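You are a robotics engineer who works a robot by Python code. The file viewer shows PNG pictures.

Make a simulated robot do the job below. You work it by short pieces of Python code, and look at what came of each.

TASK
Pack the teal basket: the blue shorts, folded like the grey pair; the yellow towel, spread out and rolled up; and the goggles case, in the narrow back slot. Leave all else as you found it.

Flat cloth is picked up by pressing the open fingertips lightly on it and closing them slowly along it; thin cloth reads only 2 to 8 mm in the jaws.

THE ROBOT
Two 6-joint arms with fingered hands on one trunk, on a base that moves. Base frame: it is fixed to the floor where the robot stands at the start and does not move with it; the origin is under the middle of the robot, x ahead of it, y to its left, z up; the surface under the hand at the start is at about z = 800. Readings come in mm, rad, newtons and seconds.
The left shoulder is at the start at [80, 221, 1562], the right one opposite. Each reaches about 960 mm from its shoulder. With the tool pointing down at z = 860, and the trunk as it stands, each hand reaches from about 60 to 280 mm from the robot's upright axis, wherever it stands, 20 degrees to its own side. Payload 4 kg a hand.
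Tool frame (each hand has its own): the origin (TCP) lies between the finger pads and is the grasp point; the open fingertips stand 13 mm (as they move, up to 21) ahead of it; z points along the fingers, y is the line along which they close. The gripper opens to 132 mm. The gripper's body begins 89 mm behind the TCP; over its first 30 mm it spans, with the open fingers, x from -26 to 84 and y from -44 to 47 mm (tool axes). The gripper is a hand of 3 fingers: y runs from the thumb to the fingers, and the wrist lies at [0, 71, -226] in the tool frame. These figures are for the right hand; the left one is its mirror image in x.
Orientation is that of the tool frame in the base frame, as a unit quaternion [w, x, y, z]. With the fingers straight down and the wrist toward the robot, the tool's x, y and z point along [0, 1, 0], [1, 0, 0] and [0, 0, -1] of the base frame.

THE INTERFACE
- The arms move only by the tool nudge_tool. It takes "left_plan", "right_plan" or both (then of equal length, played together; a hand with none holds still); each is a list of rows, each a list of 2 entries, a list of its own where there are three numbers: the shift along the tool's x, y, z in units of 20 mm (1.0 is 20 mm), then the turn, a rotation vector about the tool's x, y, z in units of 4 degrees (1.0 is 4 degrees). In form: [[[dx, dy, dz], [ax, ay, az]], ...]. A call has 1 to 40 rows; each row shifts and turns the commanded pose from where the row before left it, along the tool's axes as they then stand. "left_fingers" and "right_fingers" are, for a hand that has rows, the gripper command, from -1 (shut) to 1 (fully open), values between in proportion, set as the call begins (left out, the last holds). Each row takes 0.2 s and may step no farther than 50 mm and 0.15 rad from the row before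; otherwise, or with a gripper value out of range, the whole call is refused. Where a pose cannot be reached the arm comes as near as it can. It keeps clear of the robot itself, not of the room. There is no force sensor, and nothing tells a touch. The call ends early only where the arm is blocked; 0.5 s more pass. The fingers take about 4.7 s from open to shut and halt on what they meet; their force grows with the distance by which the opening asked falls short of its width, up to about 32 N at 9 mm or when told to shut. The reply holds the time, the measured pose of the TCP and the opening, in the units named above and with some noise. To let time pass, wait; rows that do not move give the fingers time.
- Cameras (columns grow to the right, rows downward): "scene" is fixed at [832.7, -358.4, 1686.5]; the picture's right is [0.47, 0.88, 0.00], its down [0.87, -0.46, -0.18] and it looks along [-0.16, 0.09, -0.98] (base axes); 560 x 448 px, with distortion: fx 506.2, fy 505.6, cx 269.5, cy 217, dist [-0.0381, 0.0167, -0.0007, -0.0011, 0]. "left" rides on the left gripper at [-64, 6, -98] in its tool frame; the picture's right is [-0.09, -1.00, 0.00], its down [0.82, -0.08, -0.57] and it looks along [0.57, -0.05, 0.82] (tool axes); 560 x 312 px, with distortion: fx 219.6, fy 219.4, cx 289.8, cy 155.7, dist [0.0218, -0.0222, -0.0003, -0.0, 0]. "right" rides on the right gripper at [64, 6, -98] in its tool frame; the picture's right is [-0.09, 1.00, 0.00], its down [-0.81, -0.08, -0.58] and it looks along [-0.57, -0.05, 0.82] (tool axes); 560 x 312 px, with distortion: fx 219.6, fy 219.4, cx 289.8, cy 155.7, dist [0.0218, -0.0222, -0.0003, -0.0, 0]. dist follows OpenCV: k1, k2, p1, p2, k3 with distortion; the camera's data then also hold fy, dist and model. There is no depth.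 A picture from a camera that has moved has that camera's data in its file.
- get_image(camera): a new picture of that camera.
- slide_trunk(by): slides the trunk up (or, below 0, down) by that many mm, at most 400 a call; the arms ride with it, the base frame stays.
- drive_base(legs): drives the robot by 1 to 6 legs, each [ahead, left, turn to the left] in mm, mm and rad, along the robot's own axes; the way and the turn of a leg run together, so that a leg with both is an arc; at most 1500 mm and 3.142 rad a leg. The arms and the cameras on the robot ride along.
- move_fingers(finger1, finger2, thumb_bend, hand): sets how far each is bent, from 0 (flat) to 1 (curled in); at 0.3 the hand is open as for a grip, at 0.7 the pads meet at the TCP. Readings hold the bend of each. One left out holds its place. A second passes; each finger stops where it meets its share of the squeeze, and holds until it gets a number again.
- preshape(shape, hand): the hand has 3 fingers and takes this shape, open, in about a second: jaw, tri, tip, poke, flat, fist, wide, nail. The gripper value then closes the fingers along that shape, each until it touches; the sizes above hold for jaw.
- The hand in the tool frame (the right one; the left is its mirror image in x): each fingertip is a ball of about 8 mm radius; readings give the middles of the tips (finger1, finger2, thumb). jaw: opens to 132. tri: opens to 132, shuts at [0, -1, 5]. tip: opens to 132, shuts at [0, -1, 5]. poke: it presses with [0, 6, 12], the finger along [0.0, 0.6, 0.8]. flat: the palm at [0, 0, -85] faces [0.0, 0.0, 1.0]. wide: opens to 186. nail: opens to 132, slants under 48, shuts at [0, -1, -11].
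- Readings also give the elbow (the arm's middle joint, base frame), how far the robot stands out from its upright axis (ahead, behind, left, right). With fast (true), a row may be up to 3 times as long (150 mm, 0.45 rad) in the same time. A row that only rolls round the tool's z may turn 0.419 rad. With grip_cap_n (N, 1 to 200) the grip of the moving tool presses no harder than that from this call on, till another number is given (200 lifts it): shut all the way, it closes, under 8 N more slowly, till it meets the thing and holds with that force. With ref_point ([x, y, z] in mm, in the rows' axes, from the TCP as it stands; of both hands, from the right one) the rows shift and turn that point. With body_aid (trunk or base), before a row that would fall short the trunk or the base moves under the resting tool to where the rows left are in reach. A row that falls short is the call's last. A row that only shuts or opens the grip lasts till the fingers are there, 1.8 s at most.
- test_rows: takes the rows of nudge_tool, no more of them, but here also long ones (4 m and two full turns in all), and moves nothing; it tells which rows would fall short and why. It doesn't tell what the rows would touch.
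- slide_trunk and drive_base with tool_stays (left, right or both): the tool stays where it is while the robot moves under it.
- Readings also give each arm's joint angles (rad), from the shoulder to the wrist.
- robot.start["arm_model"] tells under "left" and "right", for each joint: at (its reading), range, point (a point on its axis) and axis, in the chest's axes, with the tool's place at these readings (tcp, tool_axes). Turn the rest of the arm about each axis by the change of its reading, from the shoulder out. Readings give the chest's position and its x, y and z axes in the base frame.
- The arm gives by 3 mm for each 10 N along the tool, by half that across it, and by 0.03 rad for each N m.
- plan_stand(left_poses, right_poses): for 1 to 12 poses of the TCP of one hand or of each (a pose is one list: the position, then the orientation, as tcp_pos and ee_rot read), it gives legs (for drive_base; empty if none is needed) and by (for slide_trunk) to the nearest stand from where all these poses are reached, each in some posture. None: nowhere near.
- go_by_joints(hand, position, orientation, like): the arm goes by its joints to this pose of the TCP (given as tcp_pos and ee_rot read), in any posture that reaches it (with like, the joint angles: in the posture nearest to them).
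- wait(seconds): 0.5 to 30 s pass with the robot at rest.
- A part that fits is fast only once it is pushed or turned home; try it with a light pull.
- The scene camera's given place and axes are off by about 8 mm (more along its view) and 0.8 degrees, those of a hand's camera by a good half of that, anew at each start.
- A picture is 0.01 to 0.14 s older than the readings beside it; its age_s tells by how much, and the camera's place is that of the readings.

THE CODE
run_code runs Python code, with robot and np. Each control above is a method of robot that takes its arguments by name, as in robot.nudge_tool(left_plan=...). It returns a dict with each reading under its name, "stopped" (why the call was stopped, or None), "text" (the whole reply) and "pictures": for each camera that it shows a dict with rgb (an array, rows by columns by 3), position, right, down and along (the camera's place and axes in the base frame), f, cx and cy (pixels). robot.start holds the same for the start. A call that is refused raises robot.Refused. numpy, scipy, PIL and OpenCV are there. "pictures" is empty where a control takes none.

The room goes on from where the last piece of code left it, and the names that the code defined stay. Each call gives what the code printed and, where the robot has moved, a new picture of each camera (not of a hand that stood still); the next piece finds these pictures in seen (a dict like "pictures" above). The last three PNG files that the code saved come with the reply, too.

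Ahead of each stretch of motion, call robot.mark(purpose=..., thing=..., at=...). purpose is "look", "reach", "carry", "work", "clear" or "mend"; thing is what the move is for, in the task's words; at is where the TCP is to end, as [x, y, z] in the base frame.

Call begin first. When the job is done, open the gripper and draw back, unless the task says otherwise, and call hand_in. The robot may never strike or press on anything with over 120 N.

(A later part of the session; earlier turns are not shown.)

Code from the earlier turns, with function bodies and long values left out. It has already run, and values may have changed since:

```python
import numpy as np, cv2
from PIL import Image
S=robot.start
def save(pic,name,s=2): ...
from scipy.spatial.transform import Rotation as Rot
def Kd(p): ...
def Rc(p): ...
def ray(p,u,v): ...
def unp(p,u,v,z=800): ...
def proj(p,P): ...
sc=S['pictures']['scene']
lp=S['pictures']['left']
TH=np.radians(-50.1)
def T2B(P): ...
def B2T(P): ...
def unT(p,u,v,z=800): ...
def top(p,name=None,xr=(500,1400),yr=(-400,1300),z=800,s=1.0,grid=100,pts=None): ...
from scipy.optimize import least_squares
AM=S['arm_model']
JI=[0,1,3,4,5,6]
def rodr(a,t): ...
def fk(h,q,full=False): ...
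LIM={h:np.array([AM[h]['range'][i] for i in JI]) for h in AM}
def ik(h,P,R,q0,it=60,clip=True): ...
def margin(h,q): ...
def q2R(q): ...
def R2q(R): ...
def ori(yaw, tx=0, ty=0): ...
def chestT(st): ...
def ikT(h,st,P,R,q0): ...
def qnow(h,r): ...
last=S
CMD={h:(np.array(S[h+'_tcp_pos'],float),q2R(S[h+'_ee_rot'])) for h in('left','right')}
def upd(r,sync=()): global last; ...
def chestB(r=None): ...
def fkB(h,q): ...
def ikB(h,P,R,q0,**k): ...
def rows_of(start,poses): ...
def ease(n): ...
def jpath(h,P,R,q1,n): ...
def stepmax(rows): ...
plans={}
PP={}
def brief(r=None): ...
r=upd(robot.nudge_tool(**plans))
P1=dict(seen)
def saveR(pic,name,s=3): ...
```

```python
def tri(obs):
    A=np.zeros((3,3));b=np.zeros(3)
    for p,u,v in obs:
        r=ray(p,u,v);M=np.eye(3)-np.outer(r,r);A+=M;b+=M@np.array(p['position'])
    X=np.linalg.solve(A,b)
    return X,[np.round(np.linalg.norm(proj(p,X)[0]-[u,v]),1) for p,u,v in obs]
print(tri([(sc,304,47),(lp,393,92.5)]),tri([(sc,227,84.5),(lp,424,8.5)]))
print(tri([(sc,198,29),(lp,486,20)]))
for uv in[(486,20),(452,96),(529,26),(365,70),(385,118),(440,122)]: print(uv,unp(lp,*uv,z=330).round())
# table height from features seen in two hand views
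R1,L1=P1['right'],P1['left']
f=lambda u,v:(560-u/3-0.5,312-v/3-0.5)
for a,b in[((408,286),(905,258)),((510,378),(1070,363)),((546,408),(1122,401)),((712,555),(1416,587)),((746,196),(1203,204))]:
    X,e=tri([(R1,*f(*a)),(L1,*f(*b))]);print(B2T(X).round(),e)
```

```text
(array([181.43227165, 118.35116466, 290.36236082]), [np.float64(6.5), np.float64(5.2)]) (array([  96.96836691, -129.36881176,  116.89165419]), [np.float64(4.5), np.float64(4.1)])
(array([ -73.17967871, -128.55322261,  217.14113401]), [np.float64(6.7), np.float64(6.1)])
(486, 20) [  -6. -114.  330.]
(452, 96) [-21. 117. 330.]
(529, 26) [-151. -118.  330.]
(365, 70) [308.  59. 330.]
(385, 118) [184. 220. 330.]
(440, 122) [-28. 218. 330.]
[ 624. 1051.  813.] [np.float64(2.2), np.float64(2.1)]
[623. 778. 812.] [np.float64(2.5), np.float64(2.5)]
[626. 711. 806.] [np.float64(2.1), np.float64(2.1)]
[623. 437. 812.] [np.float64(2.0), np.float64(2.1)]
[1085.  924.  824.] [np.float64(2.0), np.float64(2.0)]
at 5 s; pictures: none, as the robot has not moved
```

```python
def segd(a,b,c,d):
    t=np.linspace(0,1,9)[:,None]; P=a+(b-a)*t
    v=d-c; s=np.clip((P-c)@v/max(v@v,1e-9),0,1)[:,None]
    return np.linalg.norm(P-(c+s*v),axis=1).min()
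def caps(h,q):
    P,R,pts,ax=fk(h,q,True); sg=1 if h=='right' else -1
    sh,el,wr=pts[1],pts[2],pts[4]
    return [(sh,el,62),(el,wr,55),(wr-ax[4]*45,wr+ax[4]*45,58),(wr,P+R@[0,0,-125],48),(P+R@[0,0,-100],P,38),(P+R@[0,0,-130],P+R@[70*sg,6,-100],22)]
def clear2(ql,qr):
    A=caps('left',ql);B=caps('right',qr)
    return min(segd(a[0],a[1],b[0],b[1])-a[2]-b[2] for a in A for b in B)
def bodyclear(h,q):
    # column and chest as boxes in the chest frame
    m=1e9
    for a,b,r in caps(h,q)[1:]:
        for t in np.linspace(0,1,6):
            p=a+(b-a)*t
            d=np.maximum(np.maximum(np.array([-180,-120,-1500])-p,p-np.array([30,120,200])),0)
            m=min(m,np.linalg.norm(d)-r)
    return m
def lowest(h,q,zc):
    c=caps(h,q); return min(min(a[2],b[2])-r for a,b,r in c[:3])+zc
SEEDS=[[0,.8,1.0,s*.7,-1.5,t*1.5] for s in(1,-1) for t in(1,-1)]+[[0,.8,1.,0,-1.,2.6],[0,.8,1.,0,-1.,-2.6],[0,.8,1,0,-1.5,0]]
def sols(h,st,P,R):
    out=[]
    for g in SEEDS:
        q,e=ikT(h,st,P,R,g,) 
        if e<1 and not any(np.abs(q-o).max()<0.05 for o in out): out.append(q)
    return out
def best(h,st,P,R):
    s=sols(h,st,P,R)
    if not s: return None,-1
    f=lambda q:min(margin(h,q).min(),q[2]-0.25)
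    q=max(s,key=f); return q,f(q)
import itertools,time
t0=time.time()
res={}
for name,(pn,pf,tx) in dict(start=([665,1030,815],[1045,920,815],0),end=([665,465,830],[1045,570,830],40)).items():
  for far in('left','right'):
    near='right' if far=='left' else 'left'
    L=[]
    for hd,X,zc in itertools.product((-30,-15,0) if far=='left' else (0,15),(360,420),(1320,1400)):
      for Y in (range(800,1201,100) if name=='start' else range(300,901,100)):
        st=(X,Y,hd,zc)
        qf,mf=best(far,st,pf,ori(90,tx))
        if mf<0.03: continue
        qn,mn=best(near,st,pn,ori(90,tx))
        if mn<0.03: continue
        c=clear2(*((qf,qn) if far=='left' else (qn,qf)))
        if c>10: L.append((round(min(mf,mn),2),round(c),st))
    L.sort(reverse=True); print(name,far,L[:12],round(time.time()-t0))
```

```text
start left [(np.float64(0.08), 72, (360, 1200, -30, 1400)), (np.float64(0.04), 48, (420, 1200, -30, 1400))] 15
start right [(np.float64(0.4), 36, (360, 1200, 0, 1400)), (np.float64(0.37), 34, (360, 1100, 15, 1400)), (np.float64(0.34), 59, (420, 1100, 0, 1400)), (np.float64(0.31), 87, (360, 1000, 15, 1400)), (np.float64(0.29), 109, (420, 1000, 0, 1400)), (np.float64(0.28), 39, (420, 1100, 15, 1400)), (np.float64(0.27), 45, (360, 1100, 0, 1320)), (np.float64(0.26), 94, (360, 1000, 0, 1320)), (np.float64(0.26), 80, (360, 1100, 0, 1400)), (np.float64(0.19), 148, (360, 900, 15, 1400)), (np.float64(0.19), 96, (420, 1000, 15, 1400)), (np.float64(0.19), 12, (360, 1100, 15, 1320))] 20
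end left [(np.float64(0.35), 117, (420, 500, 0, 1400)), (np.float64(0.31), 148, (420, 600, -15, 1400)), (np.float64(0.29), 100, (420, 500, -15, 1400)), (np.float64(0.28), 68, (420, 400, 0, 1400)), (np.float64(0.27), 135, (420, 600, -30, 1400)), (np.float64(0.27), 11, (360, 400, -30, 1400)), (np.float64(0.26), 173, (420, 700, -30, 1400)), (np.float64(0.26), 95, (360, 500, -15, 1400)), (np.float64(0.26), 80, (420, 500, -30, 1400)), (np.float64(0.26), 67, (360, 500, -30, 1400)), (np.float64(0.26), 47, (420, 400, -15, 1400)), (np.float64(0.26), 42, (360, 300, 0, 1400))] 33
end right [(np.float64(0.27), 69, (420, 300, 15, 1400)), (np.float64(0.26), 22, (360, 400, 15, 1400)), (np.float64(0.22), 41, (420, 400, 0, 1400))] 41
at 5 s; pictures: none, as the robot has not moved
```

```python
def pose2(r=None):
    r=r or last; x,y,a=r['robot x, y, heading']; p=B2T([x,y,0]); return p[0],p[1],np.degrees(a-TH)
def leg_to(X,Y,hd,frm=None):
    x,y,a=frm or pose2(); th=np.radians(hd-a); d=np.array([X-x,Y-y])
    g=np.radians(a)+th/2; v=np.array([[np.cos(g),np.sin(g)],[-np.sin(g),np.cos(g)]])@d
    if abs(th)>1e-4: v*=(th/2)/np.sin(th/2)
    return [float(v[0]),float(v[1]),float(th)]
def ride(r0,r1,hands=('left','right')):
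    # carry the commanded poses along with the chest
    c0,A0=chestB(r0);c1,A1=chestB(r1)
    for h in hands: CMD[h]=(c1+A1@A0.T@(CMD[h][0]-c0),A1@A0.T@CMD[h][1])
leg=leg_to(230,890,0);print(pose2(),leg)
robot.mark(purpose='look',thing='grey pair',at=list(T2B([710,1150,1150])))
r0=last; r=upd(robot.drive_base(legs=[leg])); ride(r0,r); brief(); print(pose2(), r['pictures'].keys())
```

```text
(np.float64(-1.8047689113167213), np.float64(0.33587077387688286), np.float64(49.87081688194767)) [604.1679673971437, 731.8908042304038, -0.8704099552491591]
t 10.6 stopped None base [826.1, 392.5, -0.872] T [ 235.  888. 1562.]
left T [ 710.2 1149.5 1150.3] cmd-err [-2.   1.5  0.6] 0.4 w 131.9 q [-0.08  0.08  2.17 -0.79 -1.99 -1.85]
right T [ 710.8  629.8 1150.5] cmd-err [-1.3  1.8  0.6] 0.2 w 131.9 q [-0.09  0.08  2.16 -0.8  -1.99 -1.85]
(np.float64(228.7892185517762), np.float64(885.5241123055133), np.float64(0.13808026459221526)) dict_keys([])
at 11 s; pictures: scene, right, left
```

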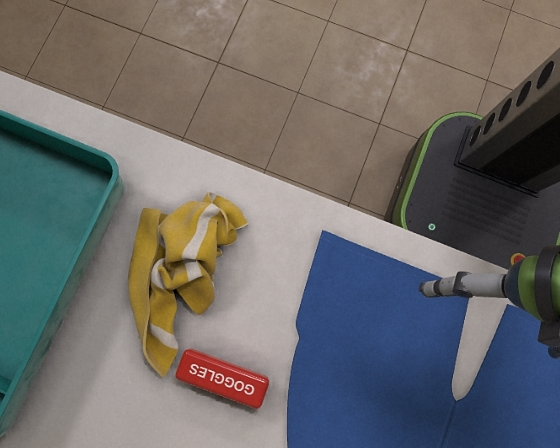

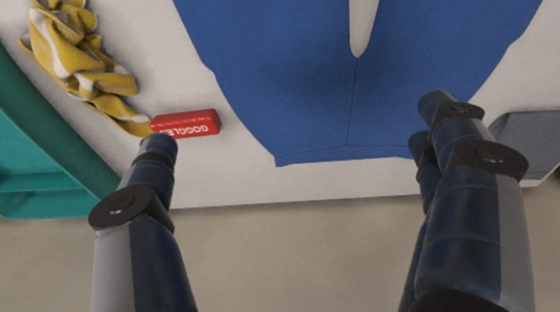

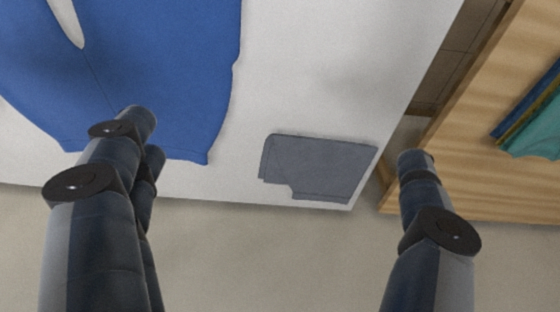

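```python
def snap(cam,n=1):
    ps=[robot.get_image(camera=cam)['pictures'][cam] for _ in range(n)]
    p=dict(ps[-1]); p['rgb']=np.mean([q['rgb'].astype(float) for q in ps],0).round().astype(np.uint8)
    for k in('position','right','down','along'): p[k]=np.mean([np.array(q[k],float) for q in ps],0)
    return p
L2=snap('left',8);R2=snap('right',4);S2=snap('scene',3)
im=top(L2,None,xr=(900,1320),yr=(1020,1460),s=2.5,grid=0).astype(float)
im=np.clip((im-50)*2.2,0,255).astype(np.uint8);Image.fromarray(im).save('t1.png')
top(L2,'t2.png',xr=(700,1320),yr=(400,1460),s=1.4)
top(R2,'t3.png',xr=(700,1320),yr=(0,1160),s=1.4)
```

```text
at 11 s; pictures: t1.png, t2.png, t3.png
```

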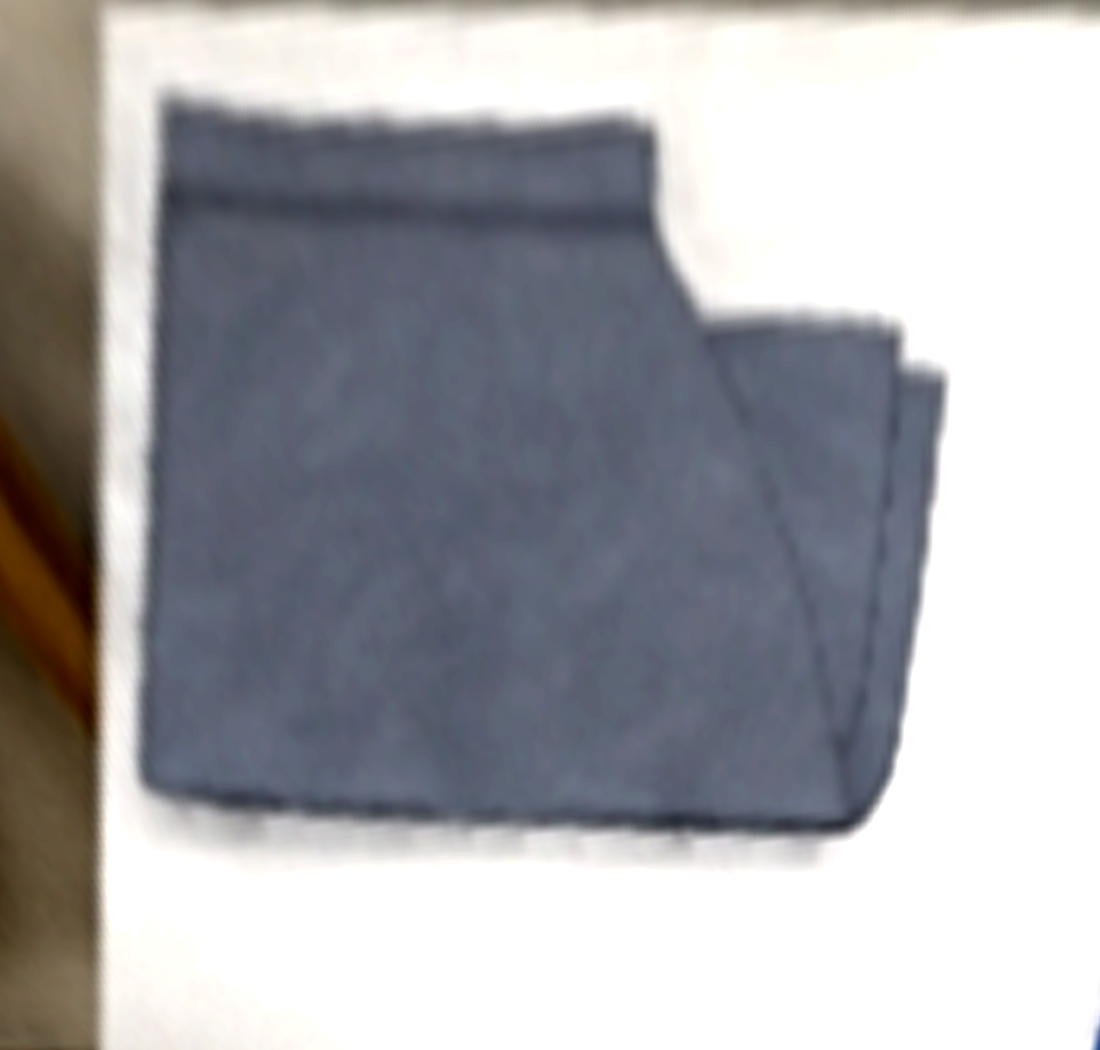

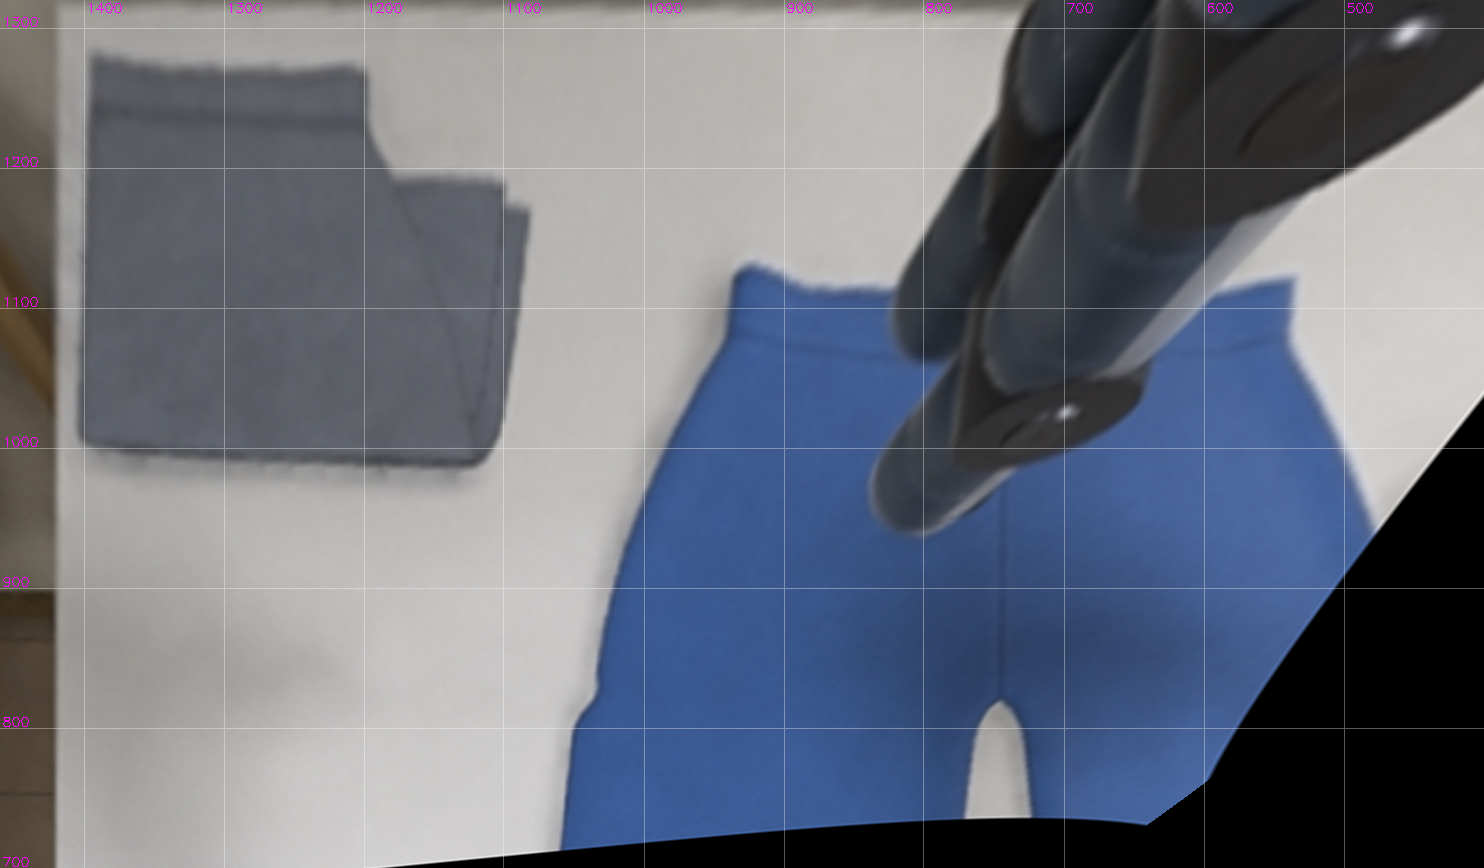

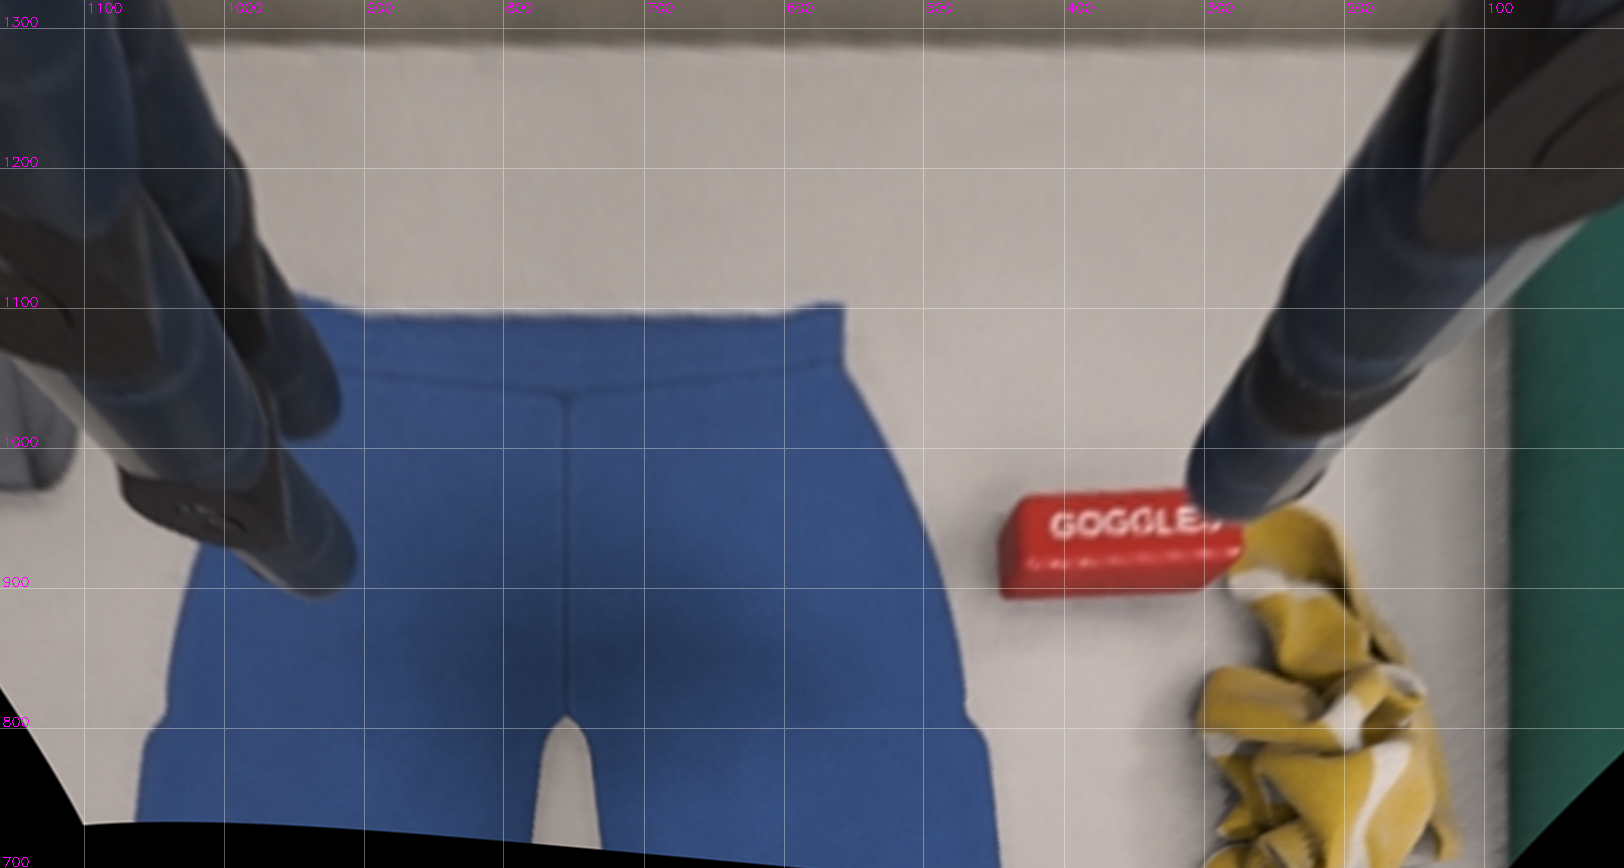

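```python
from scipy.spatial import cKDTree
from scipy.ndimage import map_coordinates, gaussian_filter
def bluepts(p):
    a=p['rgb'].astype(float); b=(a[...,2]-a[...,0])
    m=((b>35)&(a[...,2]>80)&(a[...,2]>a[...,1]+15)).astype(np.uint8)
    m=cv2.morphologyEx(m,cv2.MORPH_OPEN,np.ones((3,3)))
    n,lab,stt,_=cv2.connectedComponentsWithStats(m); out=[]
    bs=gaussian_filter(b,0.6); lum=a.mean(2)
    for i in range(1,n):
        if stt[i,4]<300: continue
        mi=(lab==i).astype(np.uint8); g=gaussian_filter(mi.astype(float),2); gy,gx=np.gradient(g)
        for c in cv2.findContours(mi,cv2.RETR_EXTERNAL,cv2.CHAIN_APPROX_NONE)[0]:
            for u,v in c[:,0][::2]:
                if u<6 or v<6 or u>a.shape[1]-7 or v>a.shape[0]-7: continue
                nn=-np.array([gx[v,u],gy[v,u]]); 
                if np.linalg.norm(nn)<1e-3: continue
                nn/=np.linalg.norm(nn); t=np.linspace(-4,4,33)
                pr=map_coordinates(bs,[v+t*nn[1],u+t*nn[0]],order=1); lo=map_coordinates(lum,[[v+4*nn[1]],[u+4*nn[0]]],order=1)[0]
                if lo<125 or pr[0]-pr[-1]<40: continue
                k=np.argmax(pr<(pr[0]+pr[-1])/2); out.append([u+t[k]*nn[0],v+t[k]*nn[1],nn[0],nn[1]])
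    return np.array(out)
def corr(p,x):
    q=dict(p); R=Rc(p).T; q['position']=np.array(p['position'],float)+R@x[:3]
    R=R@Rot.from_rotvec(np.radians(x[3:6])).as_matrix(); q['right'],q['down'],q['along']=R.T; return q
def unpN(p,uv,z):
    K,d=Kd(p); n=cv2.undistortPoints(np.array(uv,float).reshape(-1,1,2),K,d)[:,0]
    r=np.c_[n,np.ones(len(n))]@Rc(p); o=np.array(p['position'],float); return B2T(o+r*((z-o[2])/r[:,2])[:,None])
V=[(sc,0),(L1,1),(L2,1),(R1,2),(R2,2)]
E=[bluepts(p) for p,_ in V]; E=[e[(lambda T:(T[:,0]>590)&(T[:,0]<1150)&(T[:,1]>400)&(T[:,1]<1100))(unpN(p,e[:,:2],800))] for e,(p,_) in zip(E,V)]
print([len(e) for e in E])
def BA(V,E,x,extra=None,iters=6):
    for it in range(iters):
        def pts(x): return [unpN(corr(p,x[6*c:6*c+6]),e[:,:2],x[18]+2)[:,:2] for (p,c),e in zip(V,E)]
        Pn=pts(x); N=[]
        for (p,c),e,P in zip(V,E,Pn):
            tn=unpN(corr(p,x[6*c:6*c+6]),e[:,:2]+np.c_[-e[:,3],e[:,2]],x[18]+2)[:,:2]-P
            nn=np.c_[tn[:,1],-tn[:,0]]; N.append(nn/np.linalg.norm(nn,axis=1)[:,None])
        prs=[]
        for i in range(len(V)):
            for j in range(len(V)):
                if i==j: continue
                d,k=cKDTree(Pn[j]).query(Pn[i]); ok=(d<(25 if it<2 else 8))&((N[i]*N[j][k]).sum(1)>0.9)&(Pn[i][:,0]<1060)
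                prs.append((i,j,np.where(ok)[0],k[ok]))
        def f(x):
            P=pts(x); r=[((P[i][a]-P[j][b])*N[j][b]).sum(1)/8 for i,j,a,b in prs]
            pri=np.r_[x[:6]/[5,5,9,.5,.5,.5],x[6:12]/[2.5,2.5,4,.3,.3,.3],x[12:18]/[2.5,2.5,4,.3,.3,.3],(x[18]-800)/5]
            return np.concatenate(r+[pri]+([extra(x)] if extra else []))
        s=least_squares(f,x); x=s.x; print(it,np.sqrt(np.mean(s.fun[:-19]**2))*8)
    return x
x=np.zeros(19);x[18]=800
x=BA(V,E,x);print(x.round(2))
CAL={'scene':x[:6],'left':x[6:12],'right':x[12:18]}
def tipov(p,h,r,name):
    im=cv2.resize(p['rgb'],None,fx=3,fy=3,interpolation=cv2.INTER_CUBIC)
    P=np.array(r[h+'_tcp_pos']);R=q2R(r[h+'_ee_rot'])
    for col,pp in(((255,0,0),p),((255,255,0),corr(p,CAL[h]))):
        for t in r[h+'_fingertips']:
            W=P+R@np.array(t); u,v=proj(pp,W)[0]; rad=8*p['f']/((W-pp['position'])@pp['along'])
            cv2.circle(im,(int(u*3+1),int(v*3+1)),int(rad*3),col,1)
    Image.fromarray(im).save(name)
tipov(L2,'left',last,'l.png');tipov(R2,'right',last,'r.png')
im=np.full((1200,1600,3),255,np.uint8)
for (p,c),e,col in zip(V,E,[(0,0,0),(255,0,0),(255,128,0),(0,0,255),(0,180,0)]):
    for q in unpN(corr(p,x[6*c:6*c+6]),e[:,:2],x[18]+2): cv2.circle(im,(int((1150-q[1])*2),int((1170-q[0])*2)),2,col,-1)
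for X in range(600,1200,50): cv2.line(im,(0,(1170-X)*2),(1600,(1170-X)*2),(200,200,200));cv2.putText(im,str(X),(0,(1170-X)*2),0,.5,(0,0,0))
for Y in range(400,1150,50): cv2.line(im,((1150-Y)*2,0),((1150-Y)*2,1200),(200,200,200));cv2.putText(im,str(Y),((1150-Y)*2,12),0,.5,(0,0,0))
Image.fromarray(im).save('t1.png')
```

```text
[308, 155, 186, 229, 242]
0 1.6556453873382428
1 1.191707855730041
2 1.1840861686037802
3 1.184687806837377
4 1.1861558690268048
5 1.186156649747752
[-9.1000e-01 -4.5000e+00 -6.4000e-01  6.6000e-01  1.9000e-01  1.0000e-02
  2.2200e+00  8.1000e-01 -5.4000e-01  5.4000e-01  3.6000e-01  2.4000e-01
 -3.9500e+00  2.1000e+00  5.5300e+00 -1.4000e-01  1.8000e-01  2.0000e-01
  7.9669e+02]
at 11 s; pictures: l.png, r.png, t1.png
```

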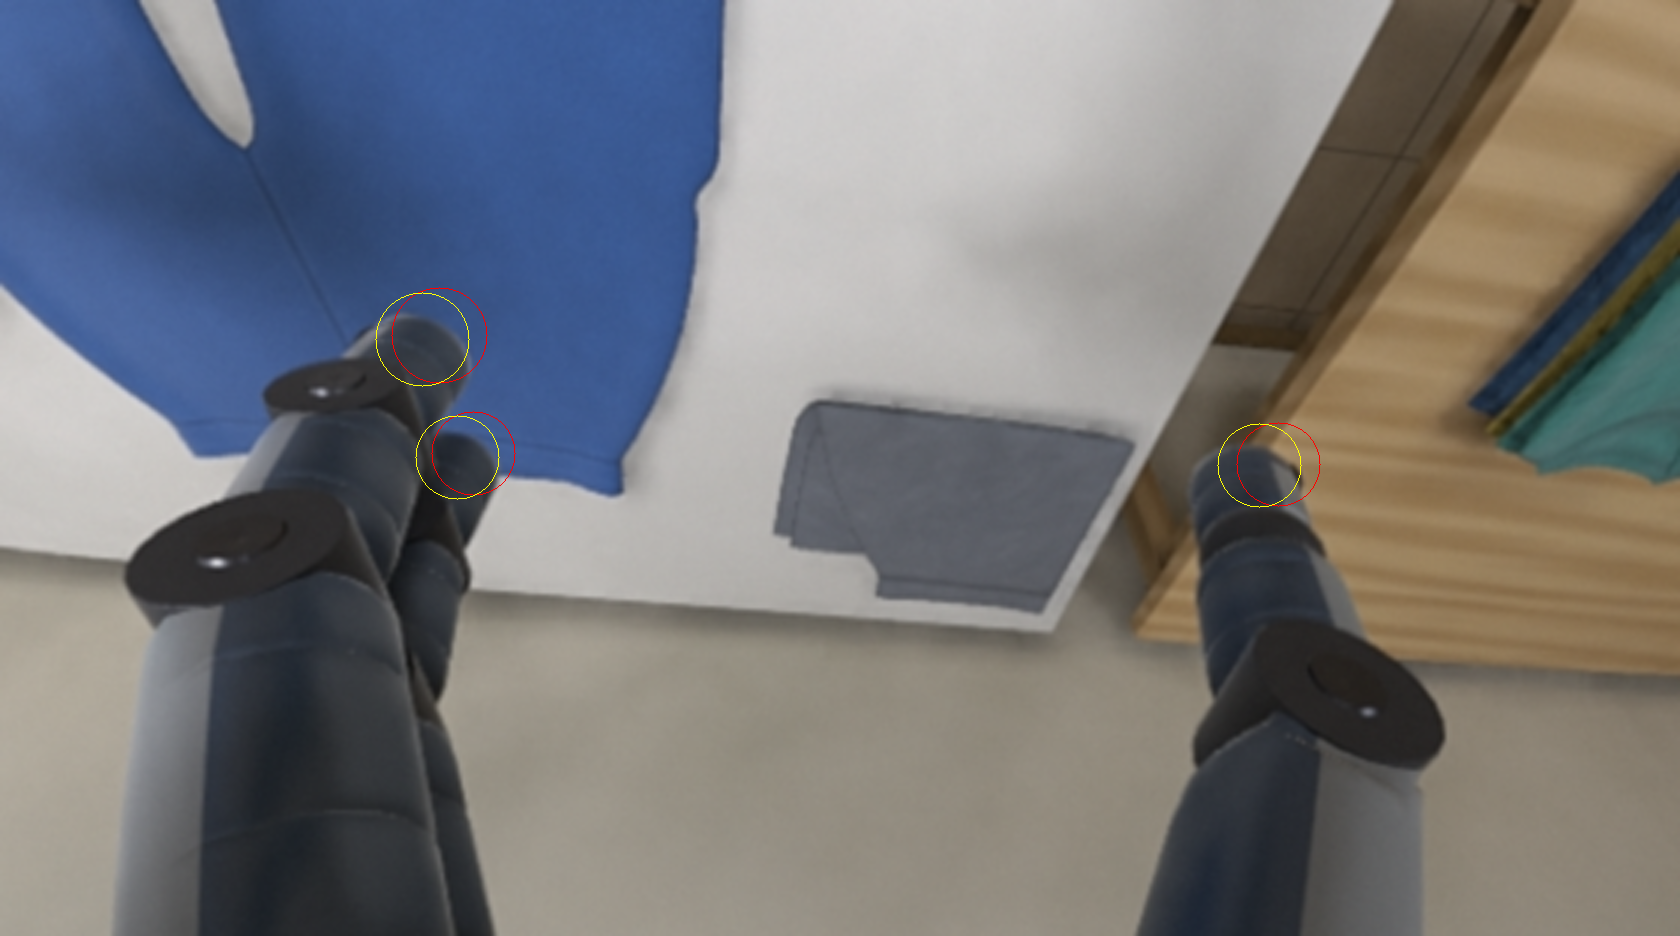

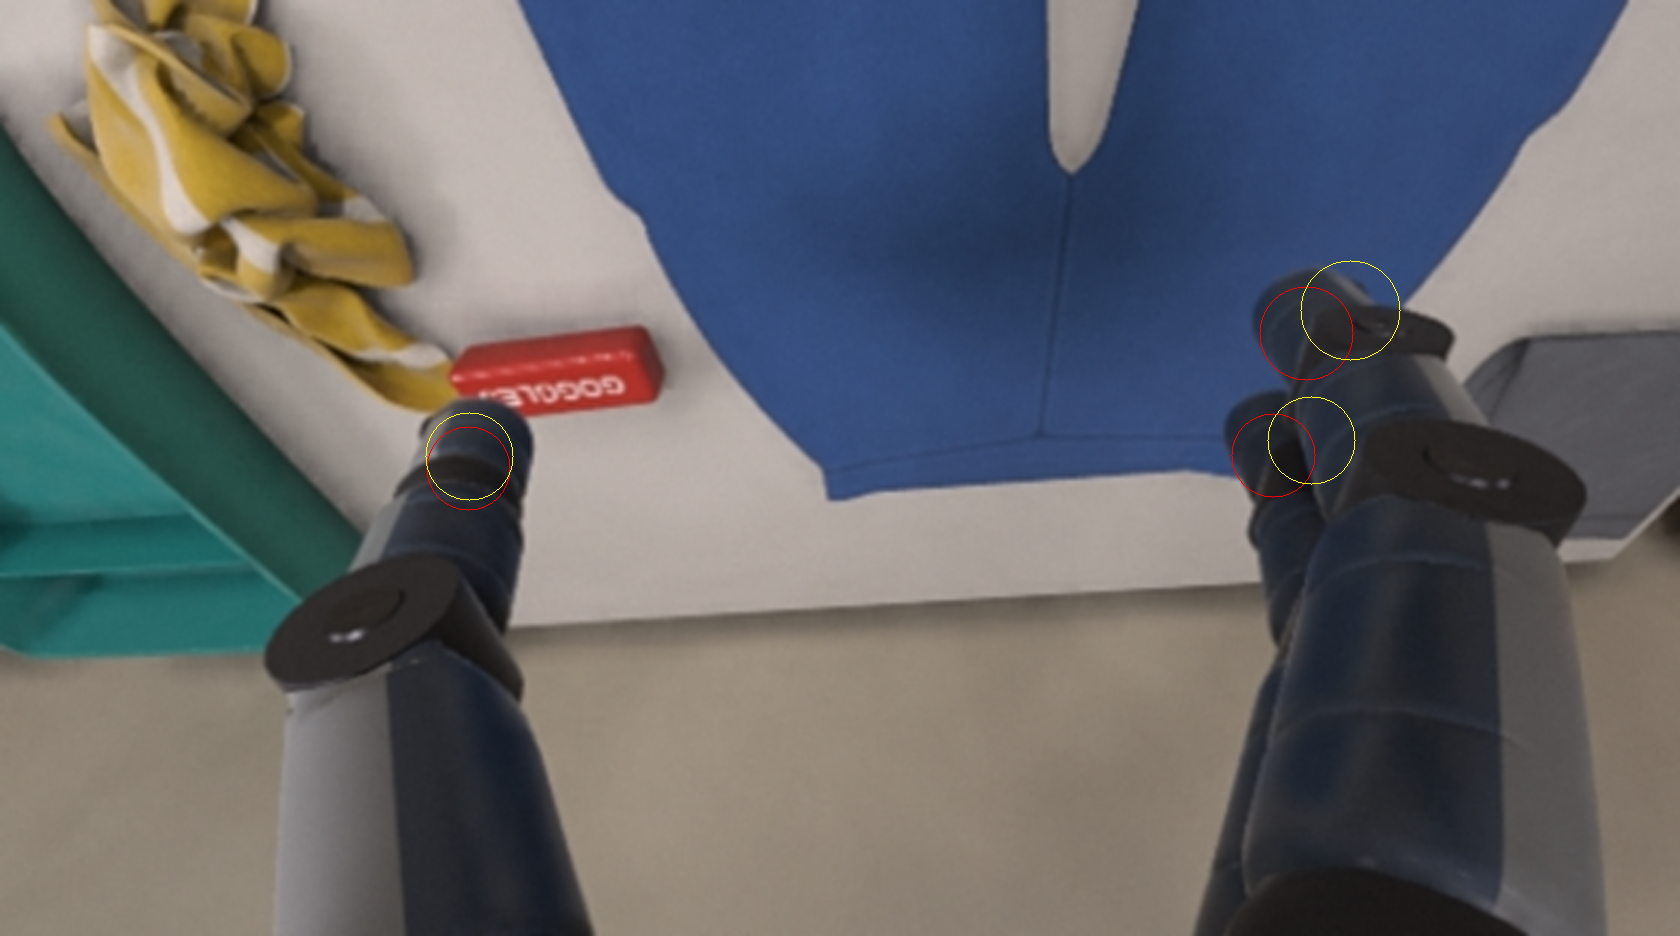

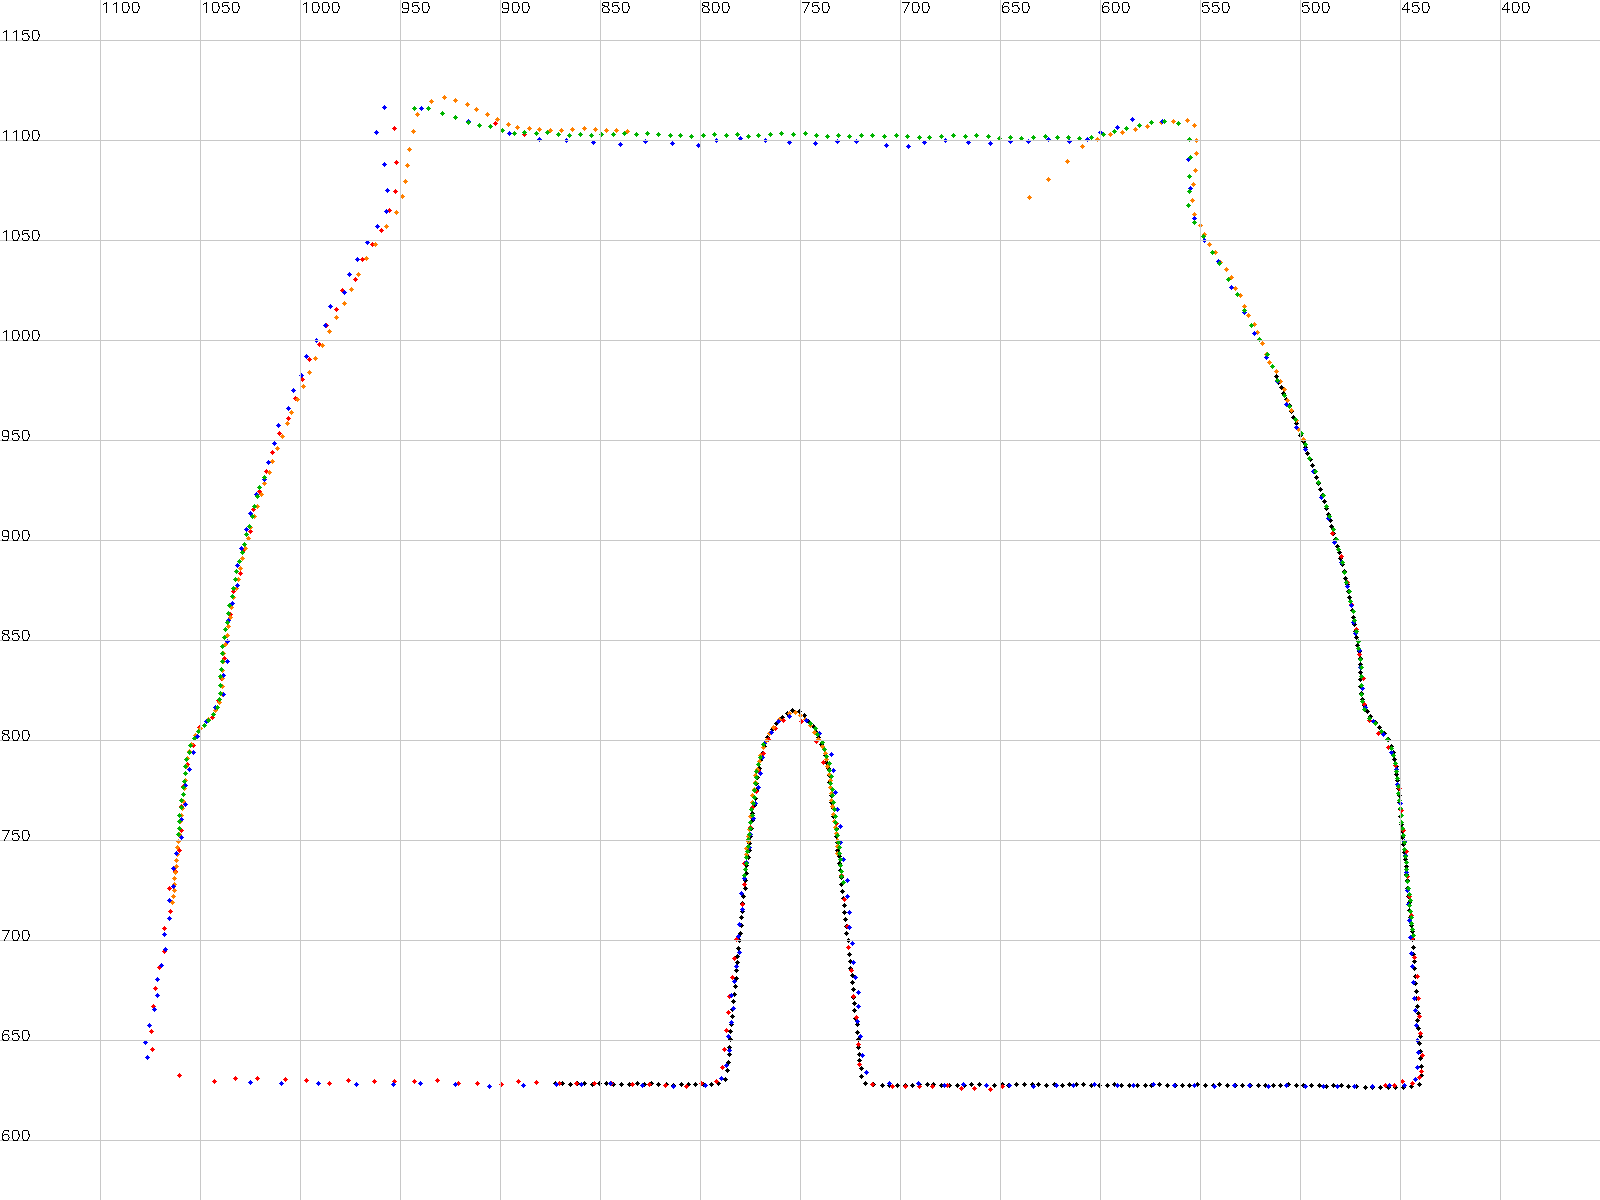

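```python
r2=last
def tipsW(r,h): 
    P=np.array(r[h+'_tcp_pos']);R=q2R(r[h+'_ee_rot']); return np.array([P+R@np.array(t) for t in r[h+'_fingertips']])
def tips_from_cam(p,h,r):
    # tips in the base frame by way of the camera's own told pose (free of reading noise)
    return tipsW(r,h)
obsL=(np.array([[420,362],[454,474],[1240,490]])-1)/3; obsR=(np.array([[1306,321],[1272,437],[480,448]])-1)/3
def extra(x):
    return np.r_[(proj(corr(L2,x[6:12]),tipsW(r2,'left'))-obsL).ravel(),(proj(corr(R2,x[12:18]),tipsW(r2,'right'))-obsR).ravel()]/1.5
x=BA(V,E,x,extra,3);print(x.round(2),extra(x).round(1))
CAL={'scene':x[:6],'left':x[6:12],'right':x[12:18]}; ZT=x[18]
allp=np.vstack([unpN(corr(p,x[6*c:6*c+6]),e[:,:2],x[18]+2) for (p,c),e in zip(V,E)])
for X in(640,665,700,780,850,900,950,1000,1030,1050,1080):
    a=allp[abs(allp[:,0]-X)<6]; print(X,a[a[:,1]>900][:,1].round(),a[a[:,1]<600][:,1].mean().round())
a=allp[(allp[:,0]<645)&(abs(allp[:,1]-600)<80)];print('hem',a[:,0].mean())
a=allp[(allp[:,0]>1080)&(abs(allp[:,1]-750)<80)];print('waist',a[:,0].mean())
a=allp[(allp[:,0]>660)&(allp[:,0]<780)&(abs(allp[:,1]-750)<80)];print('centre',(a[a[:,1]>752][:,1].mean()+a[a[:,1]<752][:,1].mean())/2)
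def cp(p,cam): return corr(p,CAL[cam])
print(unT(cp(sc,'scene'),795/3,520/3,ZT),unT(cp(sc,'scene'),1679/3,868/3,ZT))
```

```text
0 1.5187996376257757
1 1.5182527611075918
2 1.518236800767217
[-7.6000e-01 -6.2100e+00 -5.8400e+00  7.3000e-01  1.9000e-01 -2.2000e-01
  4.4700e+00 -2.8000e+00 -3.7100e+00  4.1000e-01  4.1000e-01 -1.1000e-01
 -1.4500e+00  2.5000e+00 -9.6000e-01 -1.8000e-01  1.1000e-01 -8.0000e-02
  7.9901e+02] [ 0.3 -0.5  0.2 -0.3 -0.7 -1.1  0.8 -0.5  0.9  0.9 -0.5  1. ]
640 [1074. 1077. 1076.] 440.0
665 [1072. 1073. 1071. 1073.] 441.0
700 [1068. 1066. 1068.] 444.0
780 [1058. 1058. 1058. 1059. 1057. 1059. 1059. 1059. 1060.] 452.0
850 [1038. 1038. 1038. 1038. 1038. 1039. 1040. 1040.] 472.0
900 [1028. 1027. 1028. 1029. 1028. 1029.] 484.0
950 [1013. 1008. 1011. 1014. 1016.] 500.0
1000 [991. 994. 988. 991. 995.] 522.0
1030 [976. 973. 979.] 536.0
1050 [963. 968. 960. 965. 970.] 549.0
1080 [949. 950. 962.] 556.0
hem 623.661404259729
waist 1099.780142558845
centre 754.3920275458106
[565.43391778 303.72164251 799.01443323] [564.31247906 869.81802606 799.01443323]
at 11 s; pictures: none, as the robot has not moved
```

```python
YC=754.5
def rotabout(P,C,phi):
    Rz=Rot.from_euler('z',phi,degrees=True).as_matrix(); P=np.array(P,float); return Rz@(P-C)+C
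def foldplan(st,phi,tm=20,te=48):
    C=np.array([1546,YC,0.])
    G={'left':(660,246,130),'right':(1060,135,78)}
    b=rotabout([st[0],st[1],0],C,phi); stB=(b[0],b[1],st[2]+phi,st[3])
    K={}
    for h,(X,r,hh) in G.items():
        rad=np.hypot(C[0]-X,r); a=np.radians(phi/2)
        mid=np.array([C[0]-rad*np.cos(a),YC+rad*np.sin(a),805+hh])
        Rm=ori(90,tm); Rz=Rot.from_euler('z',phi,degrees=True).as_matrix()
        K[h]=[(st,[X,YC+r+30,880],ori(90)),(st,[X,YC+r+30,820],ori(90)),(st,mid,Rm),(stB,rotabout(mid,C,phi),Rz@Rm),(stB,[X,YC-r-8,822],ori(100,te)),(stB,[X,YC-r-60,890],ori(100,te))]
    return K,stB
def evalK(K):
    Q={};m=9
    for h in K:
        q,mm=best(h,*K[h][0])
        if q is None: return None
        Q[h]=[]
        for k in K[h]:
            q,e=ikT(h,*k,q)
            if e>1: return None
            m=min(m,margin(h,q).min(),q[2]-.25); Q[h].append(q)
    c=min(clear2(a,b) for a,b in zip(Q['left'],Q['right'])); bc=min(bodyclear(h,q) for h in Q for q in Q[h])
    return round(m,2),round(c),round(bc),Q
out=[];t0=time.time()
for X,Y,hd,zc,phi in itertools.product((390,440),(760,830,900),(-8,0,8),(1360,1420),(20,24)):
    K,stB=foldplan((X,Y,hd,zc),phi); e=evalK(K)
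    if e: out.append((e[:3],(X,Y,hd,zc),phi,np.round(stB).tolist()))
out.sort(key=lambda o:-min(o[0][0]*300,o[0][1],o[0][2]))
for o in out[:12]: print(o)
print(time.time()-t0)
```

```text
((np.float64(0.0), -65, 6), (390, 900, 8, 1360), 24, [431.0, 417.0, 32.0, 1360.0])
((np.float64(0.09), -67, -16), (440, 900, 8, 1420), 24, [476.0, 438.0, 32.0, 1420.0])
((np.float64(0.09), -95, -9), (440, 900, 8, 1420), 20, [457.0, 513.0, 28.0, 1420.0])
((np.float64(0.03), -114, 7), (390, 900, 8, 1360), 20, [410.0, 496.0, 28.0, 1360.0])
14.297842979431152
at 11 s; pictures: none, as the robot has not moved
```

```python
def rotv(a,t):
    a=np.array(a,float);a=a/np.linalg.norm(a);K=np.array([[0,-a[2],a[1]],[a[2],0,-a[0]],[-a[1],a[0],0]])
    return np.eye(3)+np.sin(t)[:,None,None]*K+(1-np.cos(t))[:,None,None]*(K@K)
def wrap(a): return (a+np.pi)%(2*np.pi)-np.pi
def aik(h,P,R):
    # P (n,3), R (n,3,3) in the chest frame -> q (n,6) for the wrist-down branch, elbow, wrist, wrist axis
    m=AM[h];pt=np.array(m['point'],float);ax=np.array(m['axis'],float);at=np.array(m['at']);Rt=np.array(m['tool_axes']).T
    sh,el,wr=pt[1],pt[3],pt[5]
    W=P+R@(Rt.T@(wr-np.array(m['tcp'])))
    d=W-sh; d0=wr-sh; az0=np.arctan2(d0[1],d0[0]); az=np.arctan2(d[:,1],d[:,0])
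    t1=wrap(az-az0)*np.sign(ax[0][2])
    u=el-sh;f=wr-el;a=np.linalg.norm(u);b=np.linalg.norm(f);D=np.linalg.norm(d,axis=1)
    pu0=np.arctan2(-u[2],np.hypot(*u[:2]));pf0=np.arctan2(-f[2],np.hypot(*f[:2]))
    ce=(D*D-a*a-b*b)/(2*a*b); bad=abs(ce)>1; e=np.arccos(np.clip(ce,-1,1))
    pu=np.arctan2(-d[:,2],np.hypot(d[:,0],d[:,1]))+np.arctan2(b*np.sin(e),a+b*np.cos(e))
    t2=-(pu-pu0); t4=e-(pu0-pf0)
    R1=rotv([0,0,np.sign(ax[0][2])],t1);R2=R1@rotv(ax[1],t2);R3=R2@rotv(ax[3],t4)
    EL=sh+R2@u
    M=np.swapaxes(R3,1,2)@R@Rt.T
    a5,a6,a7=[ax[i]/np.linalg.norm(ax[i]) for i in(4,5,6)]
    v=M@a7; ang=np.arccos(np.clip(v@a5,-1,1)); ang0=np.arccos(a7@a5)
    t6=ang0-ang
    w=rotv(a6,t6)@a7
    if len(P) and abs(w[0]@a5-v[0]@a5)>0.02: t6=-t6; w=rotv(a6,t6)@a7
    def about(k,w,v):
        w=w-np.outer(w@k,k);v=v-np.outer(v@k,k); return np.arctan2(np.cross(w,v)@k,(w*v).sum(1))
    t5=about(a5,w,v); R5=rotv(a5,t5); N=np.swapaxes(R5@rotv(a6,t6),1,2)@M
    t7=about(a7,np.tile(a6,(len(P),1)),N@a6)
    q=np.stack([t1,t2,t4,t5,t6,t7],1)+at[JI]; q[:,3]=wrap(q[:,3]);q[:,5]=wrap(q[:,5])
    mg=np.minimum(q-LIM[h][:,0],LIM[h][:,1]-q); mg[:,2]=np.minimum(mg[:,2],e-0.3); mg=mg.min(1); mg[bad]=-1
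    return q,mg,EL,W,R3@R5@a6
for h in('left','right'):
    q=qnow(h,last);p,r_=fk(h,q);print(q,aik(h,p[None],r_[None])[0].round(3))
def armv(h,ST,P,R):
    ST=np.atleast_2d(np.array(ST,float)); Rz=rotv([0,0,1],np.radians(ST[:,2])); c=ST[:,[0,1,3]]+Rz@np.array([5,-1,0.]); Ri=np.swapaxes(Rz,1,2)
    P=np.broadcast_to(np.array(P,float),c.shape)
    Pc=np.einsum('nij,nj->ni',Ri,P-c); Rc_=Ri@R
    q,mg,EL,W,A=aik(h,Pc,Rc_); sg=1 if h=='right' else -1; sh=np.tile(AM[h]['point'][1],(len(ST),1))
    T=lambda v:Pc+Rc_@np.array(v,float)
    C=[(sh,EL,62),(EL,W,55),(W-A*30,W+A*30,58),(W,T([0,0,-125]),48),(T([0,0,-100]),Pc,38),(T([0,0,-130]),T([70*sg,6,-100]),22)]
    bc=np.full(len(ST),1e9)
    for a,b,rr in C[1:]:
        for t in(0,.33,.67,1):
            p=a+(b-a)*t; d=np.maximum(np.maximum(np.array([-180,-120,-1500])-p,p-np.array([30,120,200])),0); bc=np.minimum(bc,np.linalg.norm(d,axis=1)-rr)
    low=np.minimum(EL[:,2]-62,W[:,2]-62)+ST[:,3]
    return dict(q=q,m=mg,C=C,bc=bc,low=low)
def clearv(A,B):
    out=1e9
    for a,b,r1 in A['C']:
        for c,d,r2 in B['C']:
            v=d-c; vv=(v*v).sum(1)
            for t in np.linspace(0,1,7):
                p=a+(b-a)*t; s=np.clip(((p-c)*v).sum(1)/vv,0,1)[:,None]; out=np.minimum(out,np.linalg.norm(p-c-s*v,axis=1)-r1-r2)
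    return out
```

```text
[-0.08   0.077  2.166 -0.789 -1.993 -1.854] [[-0.081  0.077  2.166 -0.788 -1.994 -1.853]]
[-0.094  0.079  2.161 -0.801 -1.993 -1.852] [[-0.093  0.079  2.161 -0.803 -1.991 -1.854]]
at 11 s; pictures: none, as the robot has not moved
```

```python
GR=np.array(list(itertools.product((330,380,430),range(150,1251,25),range(-50,71,10),(1330,1400,1470))),float)
def feas(ST,pl,pr,mm=0.06,cc=25):
    A=armv('left',ST,*pl);B=armv('right',ST,*pr)
    ok=(A['m']>mm)&(B['m']>mm)&(A['bc']>15)&(B['bc']>15)
    c=clearv(A,B); return ok&(c>cc),np.minimum(A['m'],B['m']),c,A,B
for far in('left','right'):
  for yn,yf in itertools.product((90,-90,180),(90,-90,180)):
    rn=300 if yn==180 else 246; rf=188 if yf==180 else 135
    ten=45 if yn!=-90 else 22; tef=45 if yf!=-90 else 22
    def pr_(n,f): return (f,n) if far=='left' else (n,f)
    s=feas(GR,*pr_(([660,YC+rn+(0 if yn==180 else 30),815],ori(yn)),([1060,YC+rf+(0 if yf==180 else 30),815],ori(yf))))[0]
    e=feas(GR,*pr_(([660,YC-rn,825],ori(yn,ten)),([1060,YC-rf,825],ori(yf,tef))))[0]
    if not(s.any() and e.any()): print(far,yn,yf,s.sum(),e.sum());continue
    a,b=GR[s],GR[e]; D=np.abs(a[:,None]-b[None]); cost=np.hypot(D[...,0],D[...,1])+D[...,2]*8+D[...,3]*3
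    i,j=np.unravel_index(cost.argmin(),cost.shape); print(far,yn,yf,s.sum(),e.sum(),a[i],b[j],cost.min().round())
```

```text
left 90 90 44 579 [ 330.  925.  -30. 1470.] [ 430.  675.  -30. 1470.] 269.0
left 90 -90 13 261 [ 330.  850.  -30. 1400.] [ 380.  625.  -30. 1400.] 230.0
left 90 180 23 304 [ 430. 1200.  -50. 1470.] [ 430.  700.  -50. 1470.] 500.0
left -90 90 324 583 [ 330.  775.  -30. 1470.] [ 430.  675.  -30. 1470.] 141.0
left -90 -90 94 318 [ 330.  800.  -40. 1470.] [ 430.  675.  -40. 1470.] 160.0
left -90 180 276 328 [ 430. 1025.  -30. 1400.] [ 430.  675.  -30. 1400.] 350.0
left 180 90 217 614 [ 330.  750.  -20. 1400.] [ 380.  625.  -20. 1400.] 135.0
left 180 -90 59 382 [ 380.  700.  -10. 1400.] [ 430.  550.  -10. 1400.] 158.0
left 180 180 167 401 [ 430. 1175.  -50. 1330.] [ 430.  825.  -50. 1330.] 350.0
right 90 90 558 166 [ 430.  750.   40. 1470.] [ 330.  525.   40. 1470.] 246.0
right 90 -90 1002 163 [ 430.  625.   40. 1470.] [ 330.  550.   40. 1470.] 125.0
right 90 180 734 243 [ 330.  500.   60. 1330.] [ 430.  250.   60. 1330.] 269.0
right -90 90 164 98 [ 430.  700.   50. 1470.] [ 330.  450.   50. 1470.] 269.0
right -90 -90 627 95 [ 430.  550.   50. 1470.] [ 330.  450.   50. 1470.] 141.0
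right -90 180 547 131 [ 430.  400.   70. 1330.] [ 430.  150.   70. 1330.] 250.0
right 180 90 437 86 [ 430.  800.   10. 1330.] [ 380.  625.   10. 1330.] 182.0
right 180 -90 951 81 [ 380.  675.   20. 1330.] [ 330.  600.   20. 1330.] 90.0
right 180 180 822 136 [ 430.  800.   10. 1470.] [ 380.  550.   10. 1470.] 255.0
at 11 s; pictures: none, as the robot has not moved
```

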